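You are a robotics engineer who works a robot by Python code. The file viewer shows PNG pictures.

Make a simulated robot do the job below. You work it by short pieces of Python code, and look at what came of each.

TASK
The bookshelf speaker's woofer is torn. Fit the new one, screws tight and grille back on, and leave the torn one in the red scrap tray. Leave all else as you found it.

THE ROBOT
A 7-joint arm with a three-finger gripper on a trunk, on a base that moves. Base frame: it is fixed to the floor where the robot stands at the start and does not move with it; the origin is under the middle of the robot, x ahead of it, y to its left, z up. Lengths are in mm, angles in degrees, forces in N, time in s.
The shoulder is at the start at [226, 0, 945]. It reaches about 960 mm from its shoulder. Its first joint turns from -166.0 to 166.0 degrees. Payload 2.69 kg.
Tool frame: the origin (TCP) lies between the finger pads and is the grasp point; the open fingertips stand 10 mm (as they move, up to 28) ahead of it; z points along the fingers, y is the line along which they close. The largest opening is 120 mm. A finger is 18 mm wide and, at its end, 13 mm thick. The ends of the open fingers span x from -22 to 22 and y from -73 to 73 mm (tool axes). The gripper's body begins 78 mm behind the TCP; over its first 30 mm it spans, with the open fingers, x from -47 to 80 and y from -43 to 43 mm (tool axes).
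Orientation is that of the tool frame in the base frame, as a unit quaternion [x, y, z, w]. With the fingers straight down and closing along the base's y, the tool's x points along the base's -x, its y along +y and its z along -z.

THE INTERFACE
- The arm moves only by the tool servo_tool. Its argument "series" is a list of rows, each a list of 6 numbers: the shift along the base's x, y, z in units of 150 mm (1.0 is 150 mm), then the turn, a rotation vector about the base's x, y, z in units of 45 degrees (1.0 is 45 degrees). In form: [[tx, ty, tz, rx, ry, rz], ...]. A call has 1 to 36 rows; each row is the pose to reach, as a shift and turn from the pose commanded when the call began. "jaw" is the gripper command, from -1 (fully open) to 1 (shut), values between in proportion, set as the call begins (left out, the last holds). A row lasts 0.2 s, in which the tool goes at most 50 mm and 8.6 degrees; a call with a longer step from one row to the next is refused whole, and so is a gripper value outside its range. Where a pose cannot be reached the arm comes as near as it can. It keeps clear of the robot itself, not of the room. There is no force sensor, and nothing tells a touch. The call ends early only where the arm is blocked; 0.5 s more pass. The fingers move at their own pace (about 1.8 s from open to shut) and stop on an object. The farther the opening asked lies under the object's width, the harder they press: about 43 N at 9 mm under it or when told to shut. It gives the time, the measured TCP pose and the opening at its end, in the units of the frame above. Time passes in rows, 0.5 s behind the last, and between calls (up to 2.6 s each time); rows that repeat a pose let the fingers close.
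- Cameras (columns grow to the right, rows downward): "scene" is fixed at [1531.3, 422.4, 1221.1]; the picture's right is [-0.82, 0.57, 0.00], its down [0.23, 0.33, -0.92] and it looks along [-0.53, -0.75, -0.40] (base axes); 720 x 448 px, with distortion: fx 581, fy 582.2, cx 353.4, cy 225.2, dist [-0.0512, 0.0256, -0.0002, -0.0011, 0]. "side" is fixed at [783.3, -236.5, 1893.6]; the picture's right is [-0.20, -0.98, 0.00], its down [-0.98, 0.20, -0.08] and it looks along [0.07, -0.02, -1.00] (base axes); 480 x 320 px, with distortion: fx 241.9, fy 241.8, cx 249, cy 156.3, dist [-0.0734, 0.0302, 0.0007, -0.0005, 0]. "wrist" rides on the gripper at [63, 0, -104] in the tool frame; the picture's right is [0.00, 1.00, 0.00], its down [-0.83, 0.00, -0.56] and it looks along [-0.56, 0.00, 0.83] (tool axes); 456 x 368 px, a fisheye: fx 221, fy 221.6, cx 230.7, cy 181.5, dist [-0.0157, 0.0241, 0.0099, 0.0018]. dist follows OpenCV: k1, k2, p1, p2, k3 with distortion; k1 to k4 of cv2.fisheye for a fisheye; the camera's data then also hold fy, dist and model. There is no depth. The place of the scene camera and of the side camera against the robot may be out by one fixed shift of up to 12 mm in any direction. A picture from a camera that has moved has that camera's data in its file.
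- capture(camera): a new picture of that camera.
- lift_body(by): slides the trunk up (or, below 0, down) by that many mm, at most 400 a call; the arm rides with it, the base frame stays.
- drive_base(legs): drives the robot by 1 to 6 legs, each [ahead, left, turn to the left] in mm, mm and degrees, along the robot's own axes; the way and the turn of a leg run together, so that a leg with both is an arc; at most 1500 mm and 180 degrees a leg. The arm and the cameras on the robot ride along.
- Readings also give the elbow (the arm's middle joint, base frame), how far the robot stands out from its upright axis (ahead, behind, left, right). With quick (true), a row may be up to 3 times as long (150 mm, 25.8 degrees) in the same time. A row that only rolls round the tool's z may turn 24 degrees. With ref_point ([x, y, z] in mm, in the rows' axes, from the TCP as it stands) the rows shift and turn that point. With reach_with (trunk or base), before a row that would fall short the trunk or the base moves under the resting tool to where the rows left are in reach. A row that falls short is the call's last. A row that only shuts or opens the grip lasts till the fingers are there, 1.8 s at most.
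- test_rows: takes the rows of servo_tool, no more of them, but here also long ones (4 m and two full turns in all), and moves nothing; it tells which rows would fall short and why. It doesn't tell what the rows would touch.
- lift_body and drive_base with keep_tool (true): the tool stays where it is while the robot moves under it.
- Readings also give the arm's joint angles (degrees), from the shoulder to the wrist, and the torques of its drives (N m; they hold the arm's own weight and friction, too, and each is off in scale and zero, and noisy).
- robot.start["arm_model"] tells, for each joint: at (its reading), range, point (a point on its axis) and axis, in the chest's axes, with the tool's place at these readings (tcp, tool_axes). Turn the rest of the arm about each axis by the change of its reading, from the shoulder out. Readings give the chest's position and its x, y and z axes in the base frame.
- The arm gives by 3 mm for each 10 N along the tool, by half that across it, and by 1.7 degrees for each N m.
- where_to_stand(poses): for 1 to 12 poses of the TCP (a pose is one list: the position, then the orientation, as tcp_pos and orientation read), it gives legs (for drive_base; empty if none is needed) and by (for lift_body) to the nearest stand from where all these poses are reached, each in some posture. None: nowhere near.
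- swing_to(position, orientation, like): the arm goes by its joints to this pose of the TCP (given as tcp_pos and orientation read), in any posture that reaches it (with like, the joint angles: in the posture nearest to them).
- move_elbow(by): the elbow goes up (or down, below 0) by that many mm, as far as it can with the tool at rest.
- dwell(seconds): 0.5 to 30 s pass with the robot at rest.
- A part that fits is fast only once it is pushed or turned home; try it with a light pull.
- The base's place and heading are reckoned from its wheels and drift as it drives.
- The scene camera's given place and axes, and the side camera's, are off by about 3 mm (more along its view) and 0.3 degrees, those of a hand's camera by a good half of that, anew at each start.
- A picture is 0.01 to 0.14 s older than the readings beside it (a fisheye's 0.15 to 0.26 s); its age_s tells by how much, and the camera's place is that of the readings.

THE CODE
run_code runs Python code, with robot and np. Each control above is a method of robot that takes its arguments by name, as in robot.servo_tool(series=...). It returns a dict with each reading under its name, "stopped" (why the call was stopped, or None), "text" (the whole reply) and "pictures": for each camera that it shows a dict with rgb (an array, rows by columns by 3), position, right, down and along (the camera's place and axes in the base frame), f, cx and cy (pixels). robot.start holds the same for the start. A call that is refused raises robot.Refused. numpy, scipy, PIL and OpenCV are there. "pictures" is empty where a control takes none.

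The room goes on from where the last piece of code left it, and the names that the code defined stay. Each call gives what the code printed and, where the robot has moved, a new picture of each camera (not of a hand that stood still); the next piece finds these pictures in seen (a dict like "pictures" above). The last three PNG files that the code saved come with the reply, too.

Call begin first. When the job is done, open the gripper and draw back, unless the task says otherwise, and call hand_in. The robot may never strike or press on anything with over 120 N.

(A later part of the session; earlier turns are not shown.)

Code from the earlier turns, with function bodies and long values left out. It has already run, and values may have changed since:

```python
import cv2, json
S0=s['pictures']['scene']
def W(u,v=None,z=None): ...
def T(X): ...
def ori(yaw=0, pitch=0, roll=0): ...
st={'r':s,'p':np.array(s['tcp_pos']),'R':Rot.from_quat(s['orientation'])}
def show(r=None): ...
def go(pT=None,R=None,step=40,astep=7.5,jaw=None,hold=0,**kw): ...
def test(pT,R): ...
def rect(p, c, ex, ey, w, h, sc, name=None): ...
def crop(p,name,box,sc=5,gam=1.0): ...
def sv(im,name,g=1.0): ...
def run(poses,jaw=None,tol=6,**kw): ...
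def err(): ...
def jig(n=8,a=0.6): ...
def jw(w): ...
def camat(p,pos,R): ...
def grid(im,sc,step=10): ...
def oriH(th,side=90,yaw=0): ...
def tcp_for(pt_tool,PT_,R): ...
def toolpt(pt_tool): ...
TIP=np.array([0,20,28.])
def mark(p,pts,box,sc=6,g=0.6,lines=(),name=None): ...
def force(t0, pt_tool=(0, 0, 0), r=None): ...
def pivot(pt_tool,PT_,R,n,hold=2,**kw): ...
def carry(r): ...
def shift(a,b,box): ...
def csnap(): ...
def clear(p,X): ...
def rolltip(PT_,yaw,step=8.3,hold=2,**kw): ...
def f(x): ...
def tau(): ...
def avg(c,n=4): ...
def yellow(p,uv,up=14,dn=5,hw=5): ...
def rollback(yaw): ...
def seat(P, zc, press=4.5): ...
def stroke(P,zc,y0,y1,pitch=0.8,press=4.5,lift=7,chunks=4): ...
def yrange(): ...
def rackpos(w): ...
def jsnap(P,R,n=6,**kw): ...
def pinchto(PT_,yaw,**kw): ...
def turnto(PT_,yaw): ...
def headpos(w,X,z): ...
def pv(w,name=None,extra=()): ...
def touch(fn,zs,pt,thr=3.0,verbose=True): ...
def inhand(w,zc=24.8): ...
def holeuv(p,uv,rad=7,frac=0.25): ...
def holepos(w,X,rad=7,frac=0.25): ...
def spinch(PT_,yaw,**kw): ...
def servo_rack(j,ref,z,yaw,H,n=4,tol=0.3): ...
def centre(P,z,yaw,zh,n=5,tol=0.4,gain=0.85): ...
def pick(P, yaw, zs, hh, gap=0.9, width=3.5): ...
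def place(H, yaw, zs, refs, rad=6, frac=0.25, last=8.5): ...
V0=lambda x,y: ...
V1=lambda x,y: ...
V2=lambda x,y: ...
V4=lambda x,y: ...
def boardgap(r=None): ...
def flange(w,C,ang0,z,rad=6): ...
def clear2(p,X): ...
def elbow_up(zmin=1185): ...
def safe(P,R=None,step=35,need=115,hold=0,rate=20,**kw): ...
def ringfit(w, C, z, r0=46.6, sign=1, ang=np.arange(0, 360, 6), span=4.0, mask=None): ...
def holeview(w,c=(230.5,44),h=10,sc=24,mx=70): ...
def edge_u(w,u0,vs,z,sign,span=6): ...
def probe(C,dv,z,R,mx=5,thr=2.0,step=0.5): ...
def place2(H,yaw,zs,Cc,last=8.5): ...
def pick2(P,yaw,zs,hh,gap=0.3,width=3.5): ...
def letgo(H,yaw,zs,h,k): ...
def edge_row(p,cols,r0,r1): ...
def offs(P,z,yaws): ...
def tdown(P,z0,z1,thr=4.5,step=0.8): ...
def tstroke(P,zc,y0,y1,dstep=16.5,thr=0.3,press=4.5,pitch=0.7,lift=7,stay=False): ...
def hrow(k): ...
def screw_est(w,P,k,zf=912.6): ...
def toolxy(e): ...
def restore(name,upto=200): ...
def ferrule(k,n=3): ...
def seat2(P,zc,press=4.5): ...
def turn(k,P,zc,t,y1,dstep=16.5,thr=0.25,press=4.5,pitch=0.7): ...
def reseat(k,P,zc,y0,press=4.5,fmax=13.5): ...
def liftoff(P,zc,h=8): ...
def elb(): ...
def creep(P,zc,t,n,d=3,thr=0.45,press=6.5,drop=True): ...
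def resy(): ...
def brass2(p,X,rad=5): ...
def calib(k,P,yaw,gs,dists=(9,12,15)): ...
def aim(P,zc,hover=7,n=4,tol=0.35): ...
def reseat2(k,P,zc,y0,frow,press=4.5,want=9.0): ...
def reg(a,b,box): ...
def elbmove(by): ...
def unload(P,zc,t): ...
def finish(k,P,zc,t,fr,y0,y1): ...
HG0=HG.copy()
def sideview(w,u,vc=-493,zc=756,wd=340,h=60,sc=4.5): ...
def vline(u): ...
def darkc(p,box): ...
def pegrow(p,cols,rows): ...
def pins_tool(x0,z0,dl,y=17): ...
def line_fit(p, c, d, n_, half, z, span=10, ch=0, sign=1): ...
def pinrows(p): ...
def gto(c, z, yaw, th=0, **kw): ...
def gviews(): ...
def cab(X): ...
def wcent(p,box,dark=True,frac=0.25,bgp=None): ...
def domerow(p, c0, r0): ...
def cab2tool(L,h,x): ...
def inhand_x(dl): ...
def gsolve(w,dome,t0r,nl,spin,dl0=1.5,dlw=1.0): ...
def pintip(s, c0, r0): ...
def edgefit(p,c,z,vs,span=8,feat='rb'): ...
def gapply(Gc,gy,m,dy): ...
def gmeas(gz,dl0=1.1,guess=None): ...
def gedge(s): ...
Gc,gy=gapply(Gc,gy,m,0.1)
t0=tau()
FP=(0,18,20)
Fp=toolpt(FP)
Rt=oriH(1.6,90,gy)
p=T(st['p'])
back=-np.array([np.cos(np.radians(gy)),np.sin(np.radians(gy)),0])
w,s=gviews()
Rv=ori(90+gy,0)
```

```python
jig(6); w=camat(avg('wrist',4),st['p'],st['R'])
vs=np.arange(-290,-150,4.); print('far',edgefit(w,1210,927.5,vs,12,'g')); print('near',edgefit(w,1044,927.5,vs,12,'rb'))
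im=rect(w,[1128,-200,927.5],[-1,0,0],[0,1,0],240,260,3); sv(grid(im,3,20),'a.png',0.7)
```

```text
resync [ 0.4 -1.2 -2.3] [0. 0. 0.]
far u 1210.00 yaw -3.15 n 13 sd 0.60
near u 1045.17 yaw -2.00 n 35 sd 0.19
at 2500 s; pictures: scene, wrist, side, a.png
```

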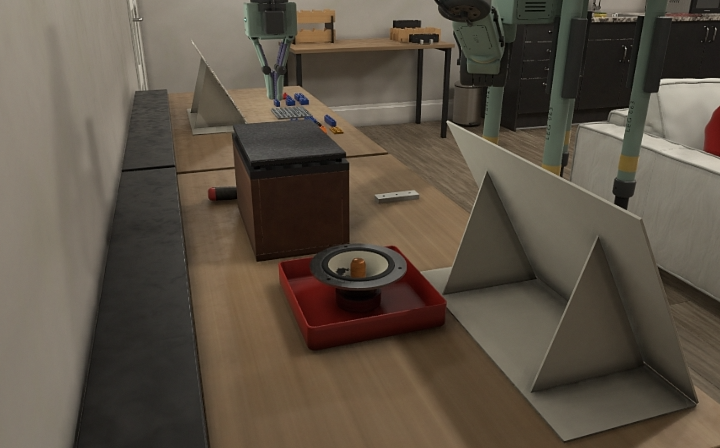

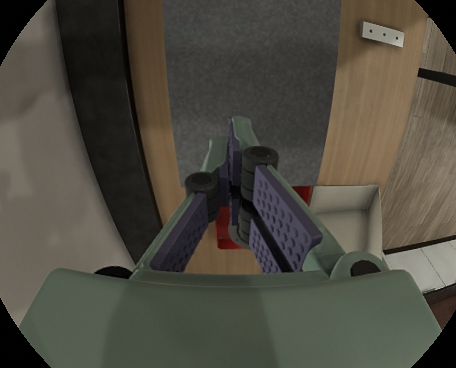

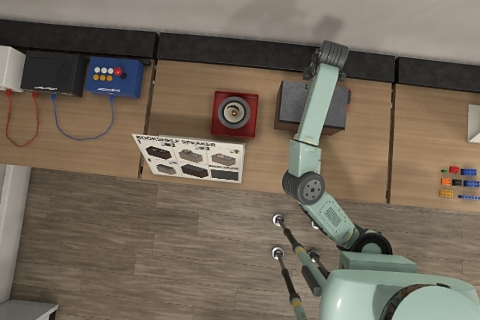

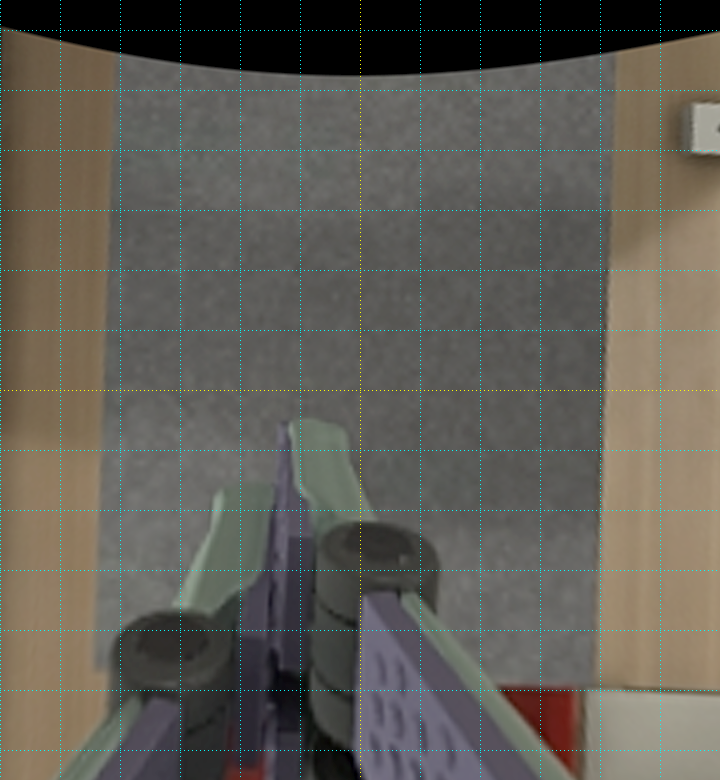

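```python
GC=np.array([1128.4,-240.1]); ya=np.radians(-2.0); eb=np.array([np.cos(ya),np.sin(ya)]); ea=np.array([np.sin(ya),-np.cos(ya)]); Rv=ori(88,0)
def press(a,b,fmax=15):
    X=GC+a*ea+b*eb; go([*X,975],Rv,step=30,hold=1); go([*X,962],Rv,step=6,hold=2); ta=tau(); go([*X,960],Rv,hold=2); ta=(ta+tau())/2; rec=[]
    for z in np.arange(958,944,-1.0):
        go([*X,z],Rv,hold=1,tol=14); F=force(ta,(0,0,28)); rec.append('%.0f:%.1f'%(z,-F[2]))
        if -F[2]>fmax: break
    run([(st['p'],st['R'])]*2,tol=14); g=gedge(avg('scene',2)); zm=T(st['r']['tcp_pos'])[2]
    go([*X,975],Rv,step=6,hold=1,tol=14); print((a,b),' '.join(rec),'tcp z',round(zm,1),g,err()[0])
for a,b in ((-100,62),(100,62),(100,-62),(-100,-62)): press(a,b)
s=avg('scene',6); print(gedge(s),gedge(S0))
sv(np.hstack([crop(S0,None,(225,112,360,185),6,0.6),crop(s,None,(225,112,360,185),6,0.6)]),'b.png')
```

```text
(-100, 62) 958:0.4 957:0.5 956:0.3 955:0.5 954:0.7 953:0.6 952:1.9 951:5.8 950:7.6 949:9.8 948:12.9 947:11.5 946:15.9 tcp z 954.8 [160.38, 152.99] [-0.1 -0.3  3.4]
(100, 62) 958:1.0 957:1.2 956:1.4 955:0.9 954:1.1 953:0.5 952:0.5 951:4.8 950:7.2 949:9.5 948:12.5 947:14.0 946:15.7 tcp z 955.4 [159.81, 152.8] [0.1 0.6 3.1]
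(100, -62) 958:1.2 957:0.9 956:1.5 955:1.4 954:2.4 953:1.2 952:3.4 951:5.1 950:7.7 949:9.8 948:12.6 947:16.0 tcp z 954.5 [159.83, 152.76] [-0.8  0.8  2. ]
(-100, -62) 958:0.1 957:-0.2 956:0.4 955:0.6 954:0.6 953:0.3 952:1.9 951:5.9 950:7.5 949:7.3 948:9.0 947:11.4 946:14.5 945:15.3 tcp z 954.0 [159.86, 153.46] [-0.6  1.4  1.6]
[159.86, 153.41] [159.79, 152.63]
at 2548 s; pictures: scene, wrist, side, b.png
```

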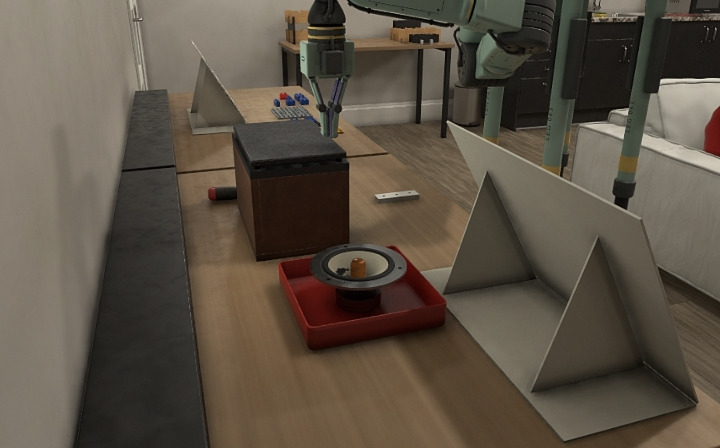

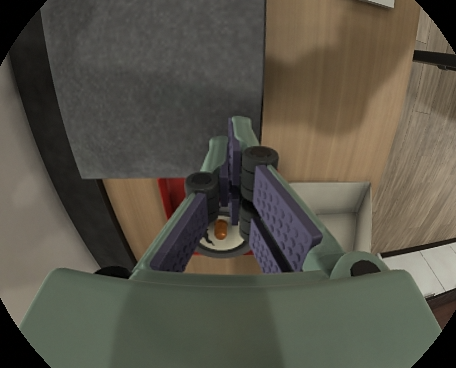

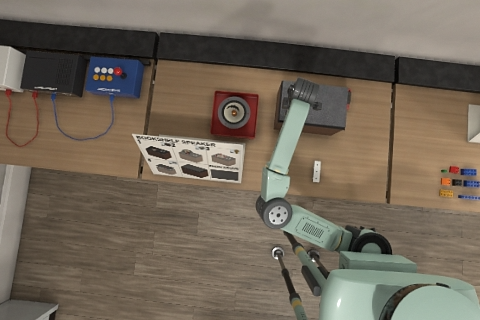

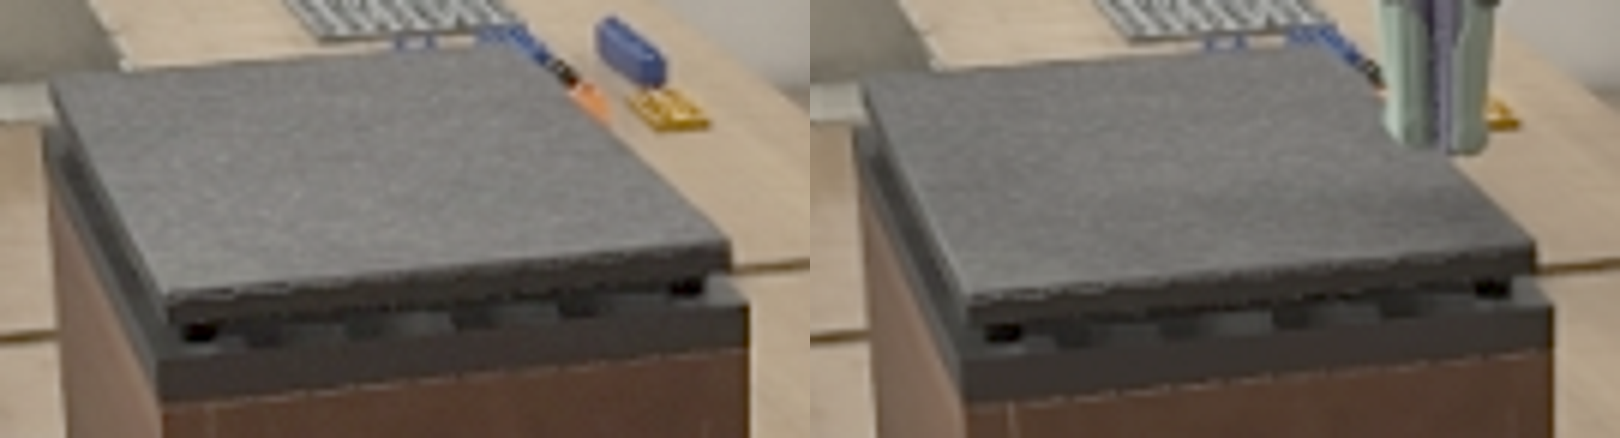

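```python
go([1060,-200,1010],Rv,step=25,tol=14); resy()
carry(robot.drive_base(legs=[[-110,-60,0]]))
RH=oriH(48,90,-2.0)
go([960,-240,1010],oriH(70,90,-2),step=25,jaw=jw(40)); print(test(tcp_for(TIP,[1022,-240,916],RH),RH))
go(tcp_for(TIP,[1015,-240,935],RH),RH,step=20); go(tcp_for(TIP,[1022,-240,916],RH),RH,step=8,hold=2); jig(8); go(tcp_for(TIP,[1022,-240,915],RH),RH,hold=2); show(); print(boardgap())
w=camat(avg('wrist',5),st['p'],st['R'])
EDG=[([1049.5,-104,927.5],[1040.0,-376,927.5]),([1049.5,-104,917.6],[1040.0,-376,917.6]),([1044.5,-100,909.5],[1034.8,-380,909.5])]
mark(w,[toolpt([22,20,28]),toolpt([4,20,28]),toolpt([-22,20,28])],(190,40,330,220),6,g=0.5,lines=EDG,name='b.png');
```

```text
resync [ 1.2 -0.4  0.6] [-0.1  0.   0. ]
t 2553.7 T [ 948.5 -259.  1013.1] ypr [87.7 -0.1 -0.1] grip 0.0 stopped None
   q [-74.6, 111.4, 76.6, 92.7, 67.4, 101.4, 68.7] tau [0.7, 23.13, -8.1, -3.93, -0.16, 0.09, -0.04] elbowT [ 614.3 -149.7 1164.9]
base [ 262.9 -453.4] -17.4 chest z 1021.9 [-601.0, 13.0]
every row is in reach
resync [ 0.8  1.8 -1.4] [-0.   0.1  0.2]
t 2562.6 T [1018.  -239.   949.9] ypr [ 87.7  -0.1 -41.9] grip 40.2 stopped None
   q [-89.2, 93.7, 76.8, 115.2, 99.8, 62.6, 61.5] tau [0.55, 20.77, -9.8, -1.98, 0.39, -1.42, -0.08] elbowT [ 532.3  -98.9 1054.7]
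[385, 291, 273]
at 2563 s; pictures: scene, wrist, side, b.png
```

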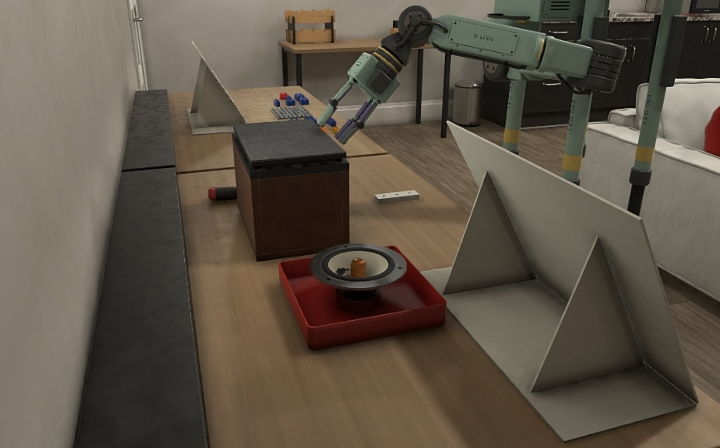

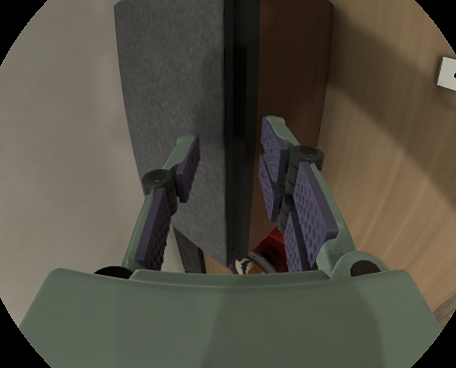

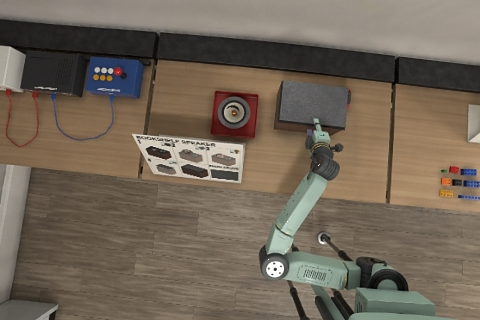

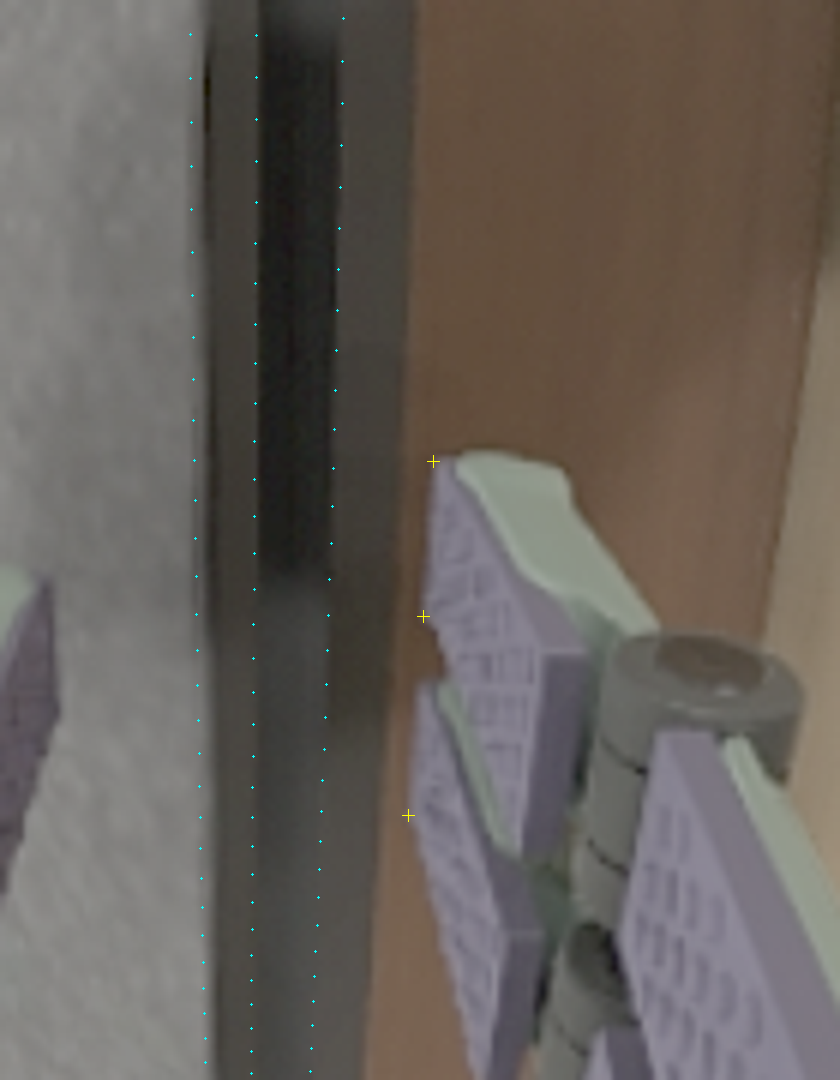

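```python
def hook(u,z,hold=2): go(tcp_for(TIP,[u,-240,z],RH),RH,step=2,hold=hold)
go(tcp_for(TIP,[1038,-240,914.3],RH),RH,step=5,hold=2); ts=[tau()]
for u in (1040,1042): hook(u,914.3); ts.append(tau())
t0=np.mean(ts,0); sref=avg('scene',4); g0=gedge(sref); print(g0)
def rise(): 
    s=avg('scene',3); return shift(sref,s,(318,146,352,160))[0],gedge(s)
for u,z in [(1044,914.2),(1045.5,914),(1046.7,914),(1047,914.6),(1047,915.2),(1047,915.8),(1047,916.4),(1047,917),(1047,917.6),(1047,918.2),(1047,918.8),(1047,919.4)]:
    hook(u,z,3); F=force(t0,TIP); rs=rise(); print(u,z,F,np.round(rs[0],2).tolist(),rs[1],err()[0])
    if F[2]>2.6 or abs(F[0])>7 or rs[0][1]<-0.5: break
w=csnap(); mark(w,[toolpt([22,20,28])],(220,70,320,200),7,g=0.5,name='b.png');
```

```text
[159.81, 152.83]
1044 914.2 [ 1.  -0.2 -1.5] [0.01, 0.01] [159.81, 152.83] [ 0.4 -0.8  1.1]
1045.5 914 [ 1.6  0.5 -3.1] [0.0, 0.01] [159.8, 152.82] [-0.2  0.8  2.2]
1046.7 914 [ 3.  -1.3 -2.4] [0.02, 0.0] [159.8, 152.82] [-0.9  0.6  2.6]
1047 914.6 [ 4.1 -1.4 -3.4] [0.02, -0.01] [159.81, 152.82] [-1.1  0.7  2. ]
1047 915.2 [ 5.5 -1.8 -0.3] [0.01, -0.0] [159.81, 152.8] [-1.6 -0.7  0.5]
1047 915.8 [ 4.  -1.2 -0.6] [0.0, -0.01] [159.81, 152.81] [-1.8 -0.7 -0.1]
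1047 916.4 [ 4.5 -1.3  1.4] [-0.01, -0.0] [159.8, 152.79] [-1.7 -0.6 -0.6]
1047 917 [ 5.1 -1.6  3.6] [-0.01, -0.0] [159.81, 152.79] [-1.5 -0.7 -1.1]
at 2573 s; pictures: scene, wrist, side, b.png
```

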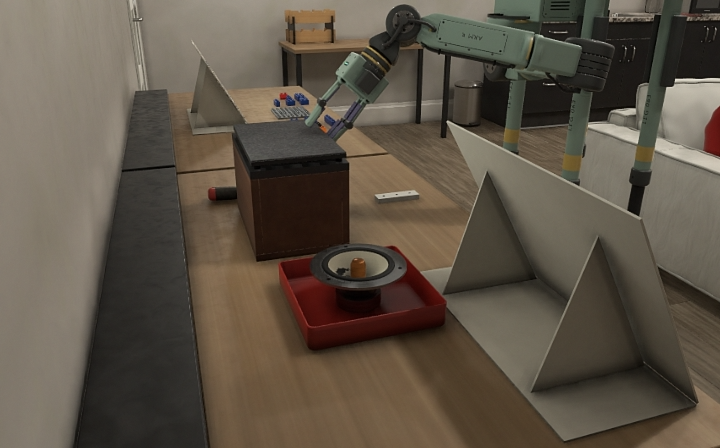

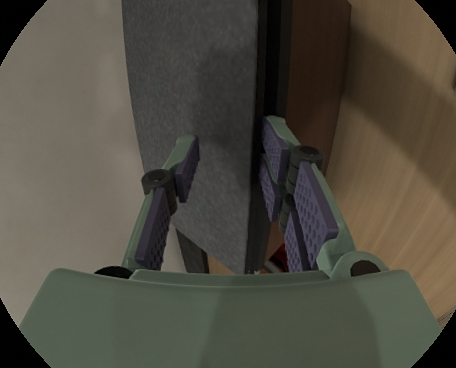

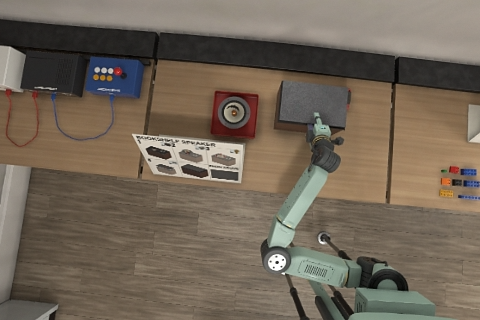

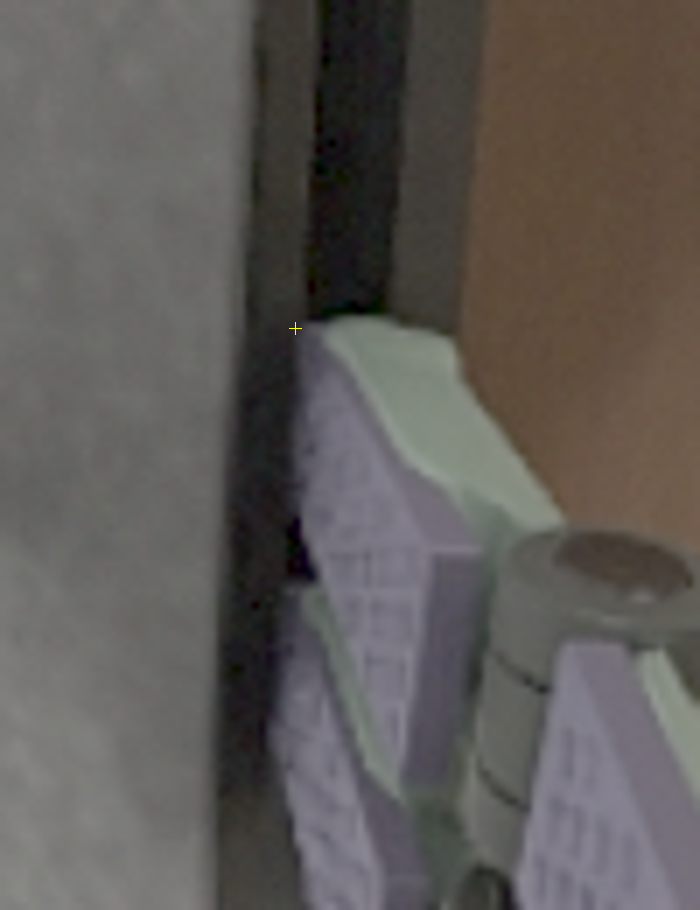

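```python
hook(1046,915.3); hook(1042,915.3); go(tcp_for(TIP,[1015,-240,920],RH),RH,step=6,hold=1); print(rise())
go([960,-260,1020],RH,step=25,jaw=-1.0); go([930,-290,1030],oriH(80,90,-2),step=25,hold=3); show()
carry(robot.drive_base(legs=[[-280,-60,0]])); print(boardgap())
sE=avg('scene',6); sdE=avg('side',6)
st0=robot.start['pictures']
sv(np.vstack([S0['rgb'],sE['rgb']]),'a.png')
up=lambda im:cv2.resize(im[30:240],None,fx=2.4,fy=2.4,interpolation=cv2.INTER_CUBIC)
sv(np.vstack([up(st0['side']['rgb']),up(sdE['rgb'])]),'b.png')
print(rise())
```

```text
([0.05999999865889549, 0.009999999776482582], [159.8, 152.81])
t 2578.7 T [ 930.4 -291.5 1029.5] ypr [88.  -0.3 -9.9] grip 119.4 stopped None
   q [-81.5, 112.0, 69.9, 104.8, 67.5, 93.4, 61.9] tau [0.15, 19.61, -8.12, -4.36, 0.13, -0.32, -0.09] elbowT [ 573.3 -137.8 1169.2]
t 2580.9 T [ 653.  -346.4 1028.8] ypr [88.2 -0.3 -9.9] grip 119.4 stopped None
   q [-81.6, 111.9, 69.8, 105.0, 67.5, 93.4, 61.8] tau [0.66, 20.84, -7.92, -4.27, 0.01, -0.27, -0.06] elbowT [ 298.  -196.2 1168. ]
base [ -10.5 -512.8] -17.3 chest z 1023.0 [-601.0, 13.0]
[665, 552, 453]
([0.0, -0.0], [159.79, 152.81])
at 2581 s; pictures: scene, wrist, side, a.png, b.png
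```

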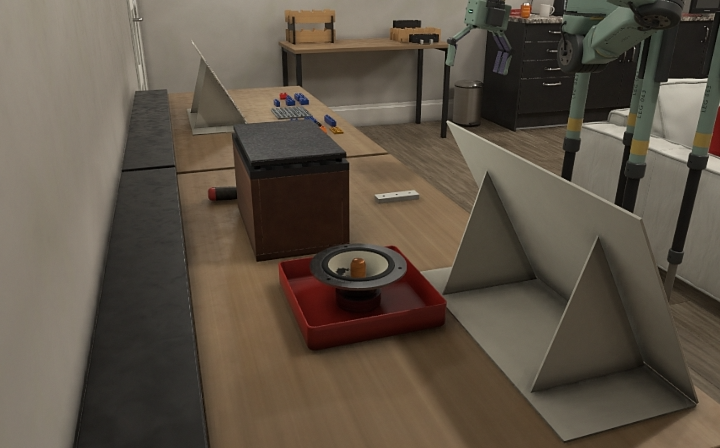

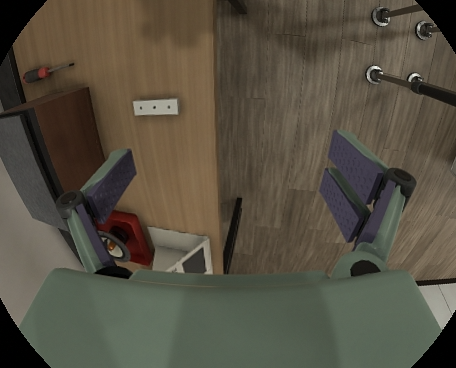

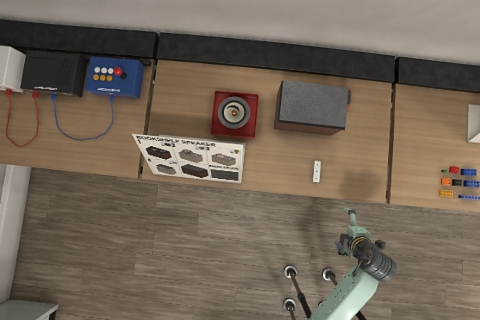

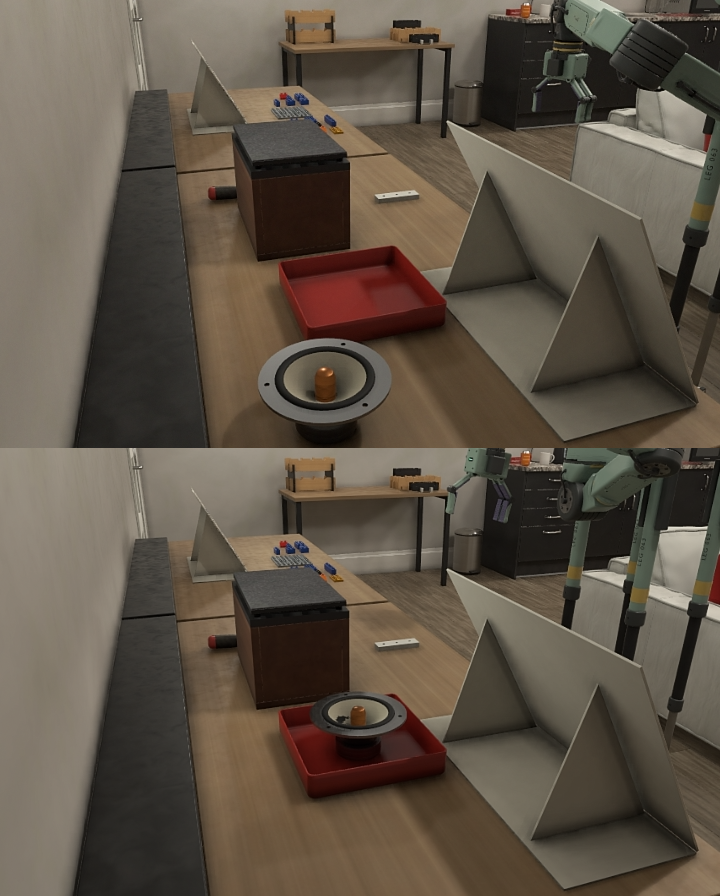

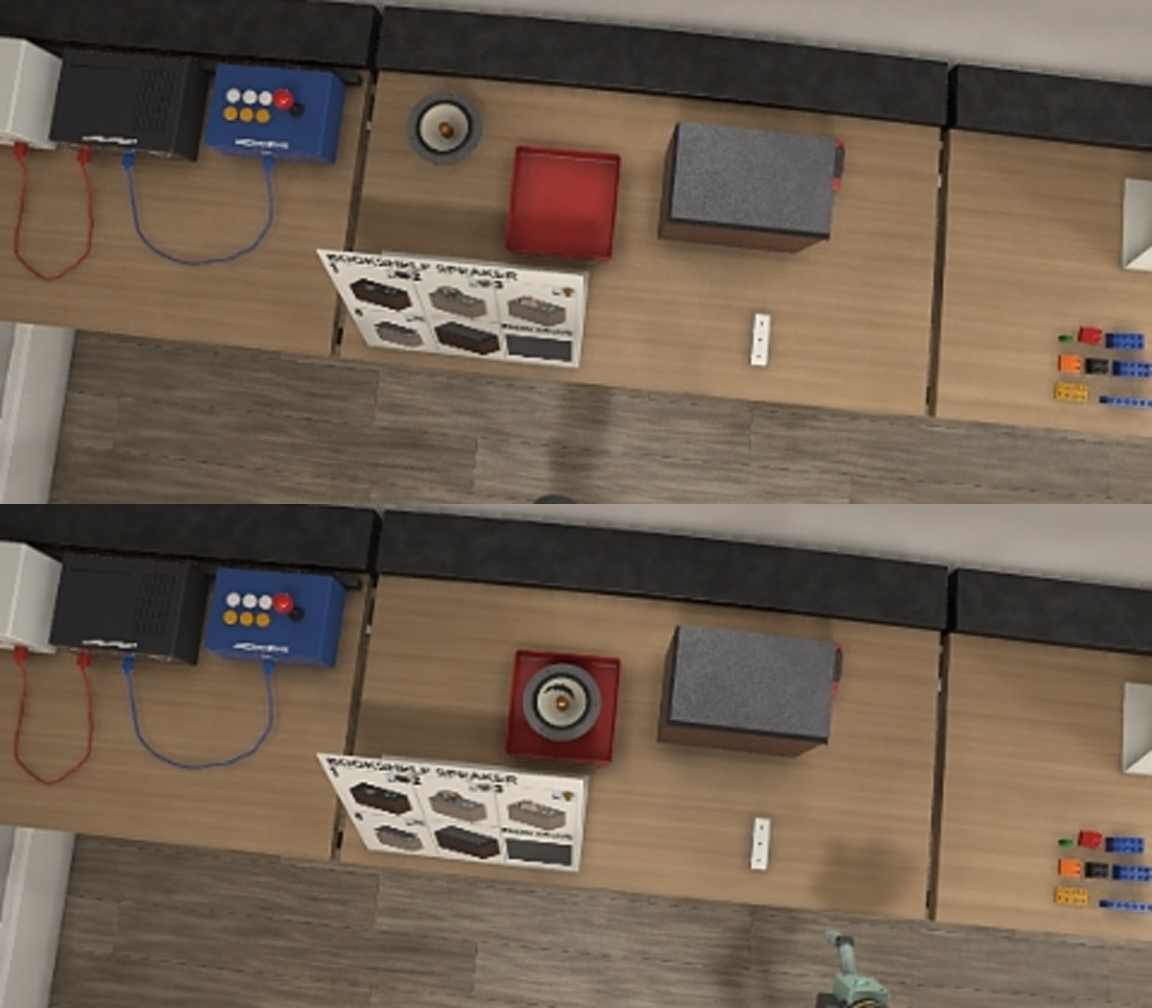

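Request:
hand_in()

```text
Handed in.
```

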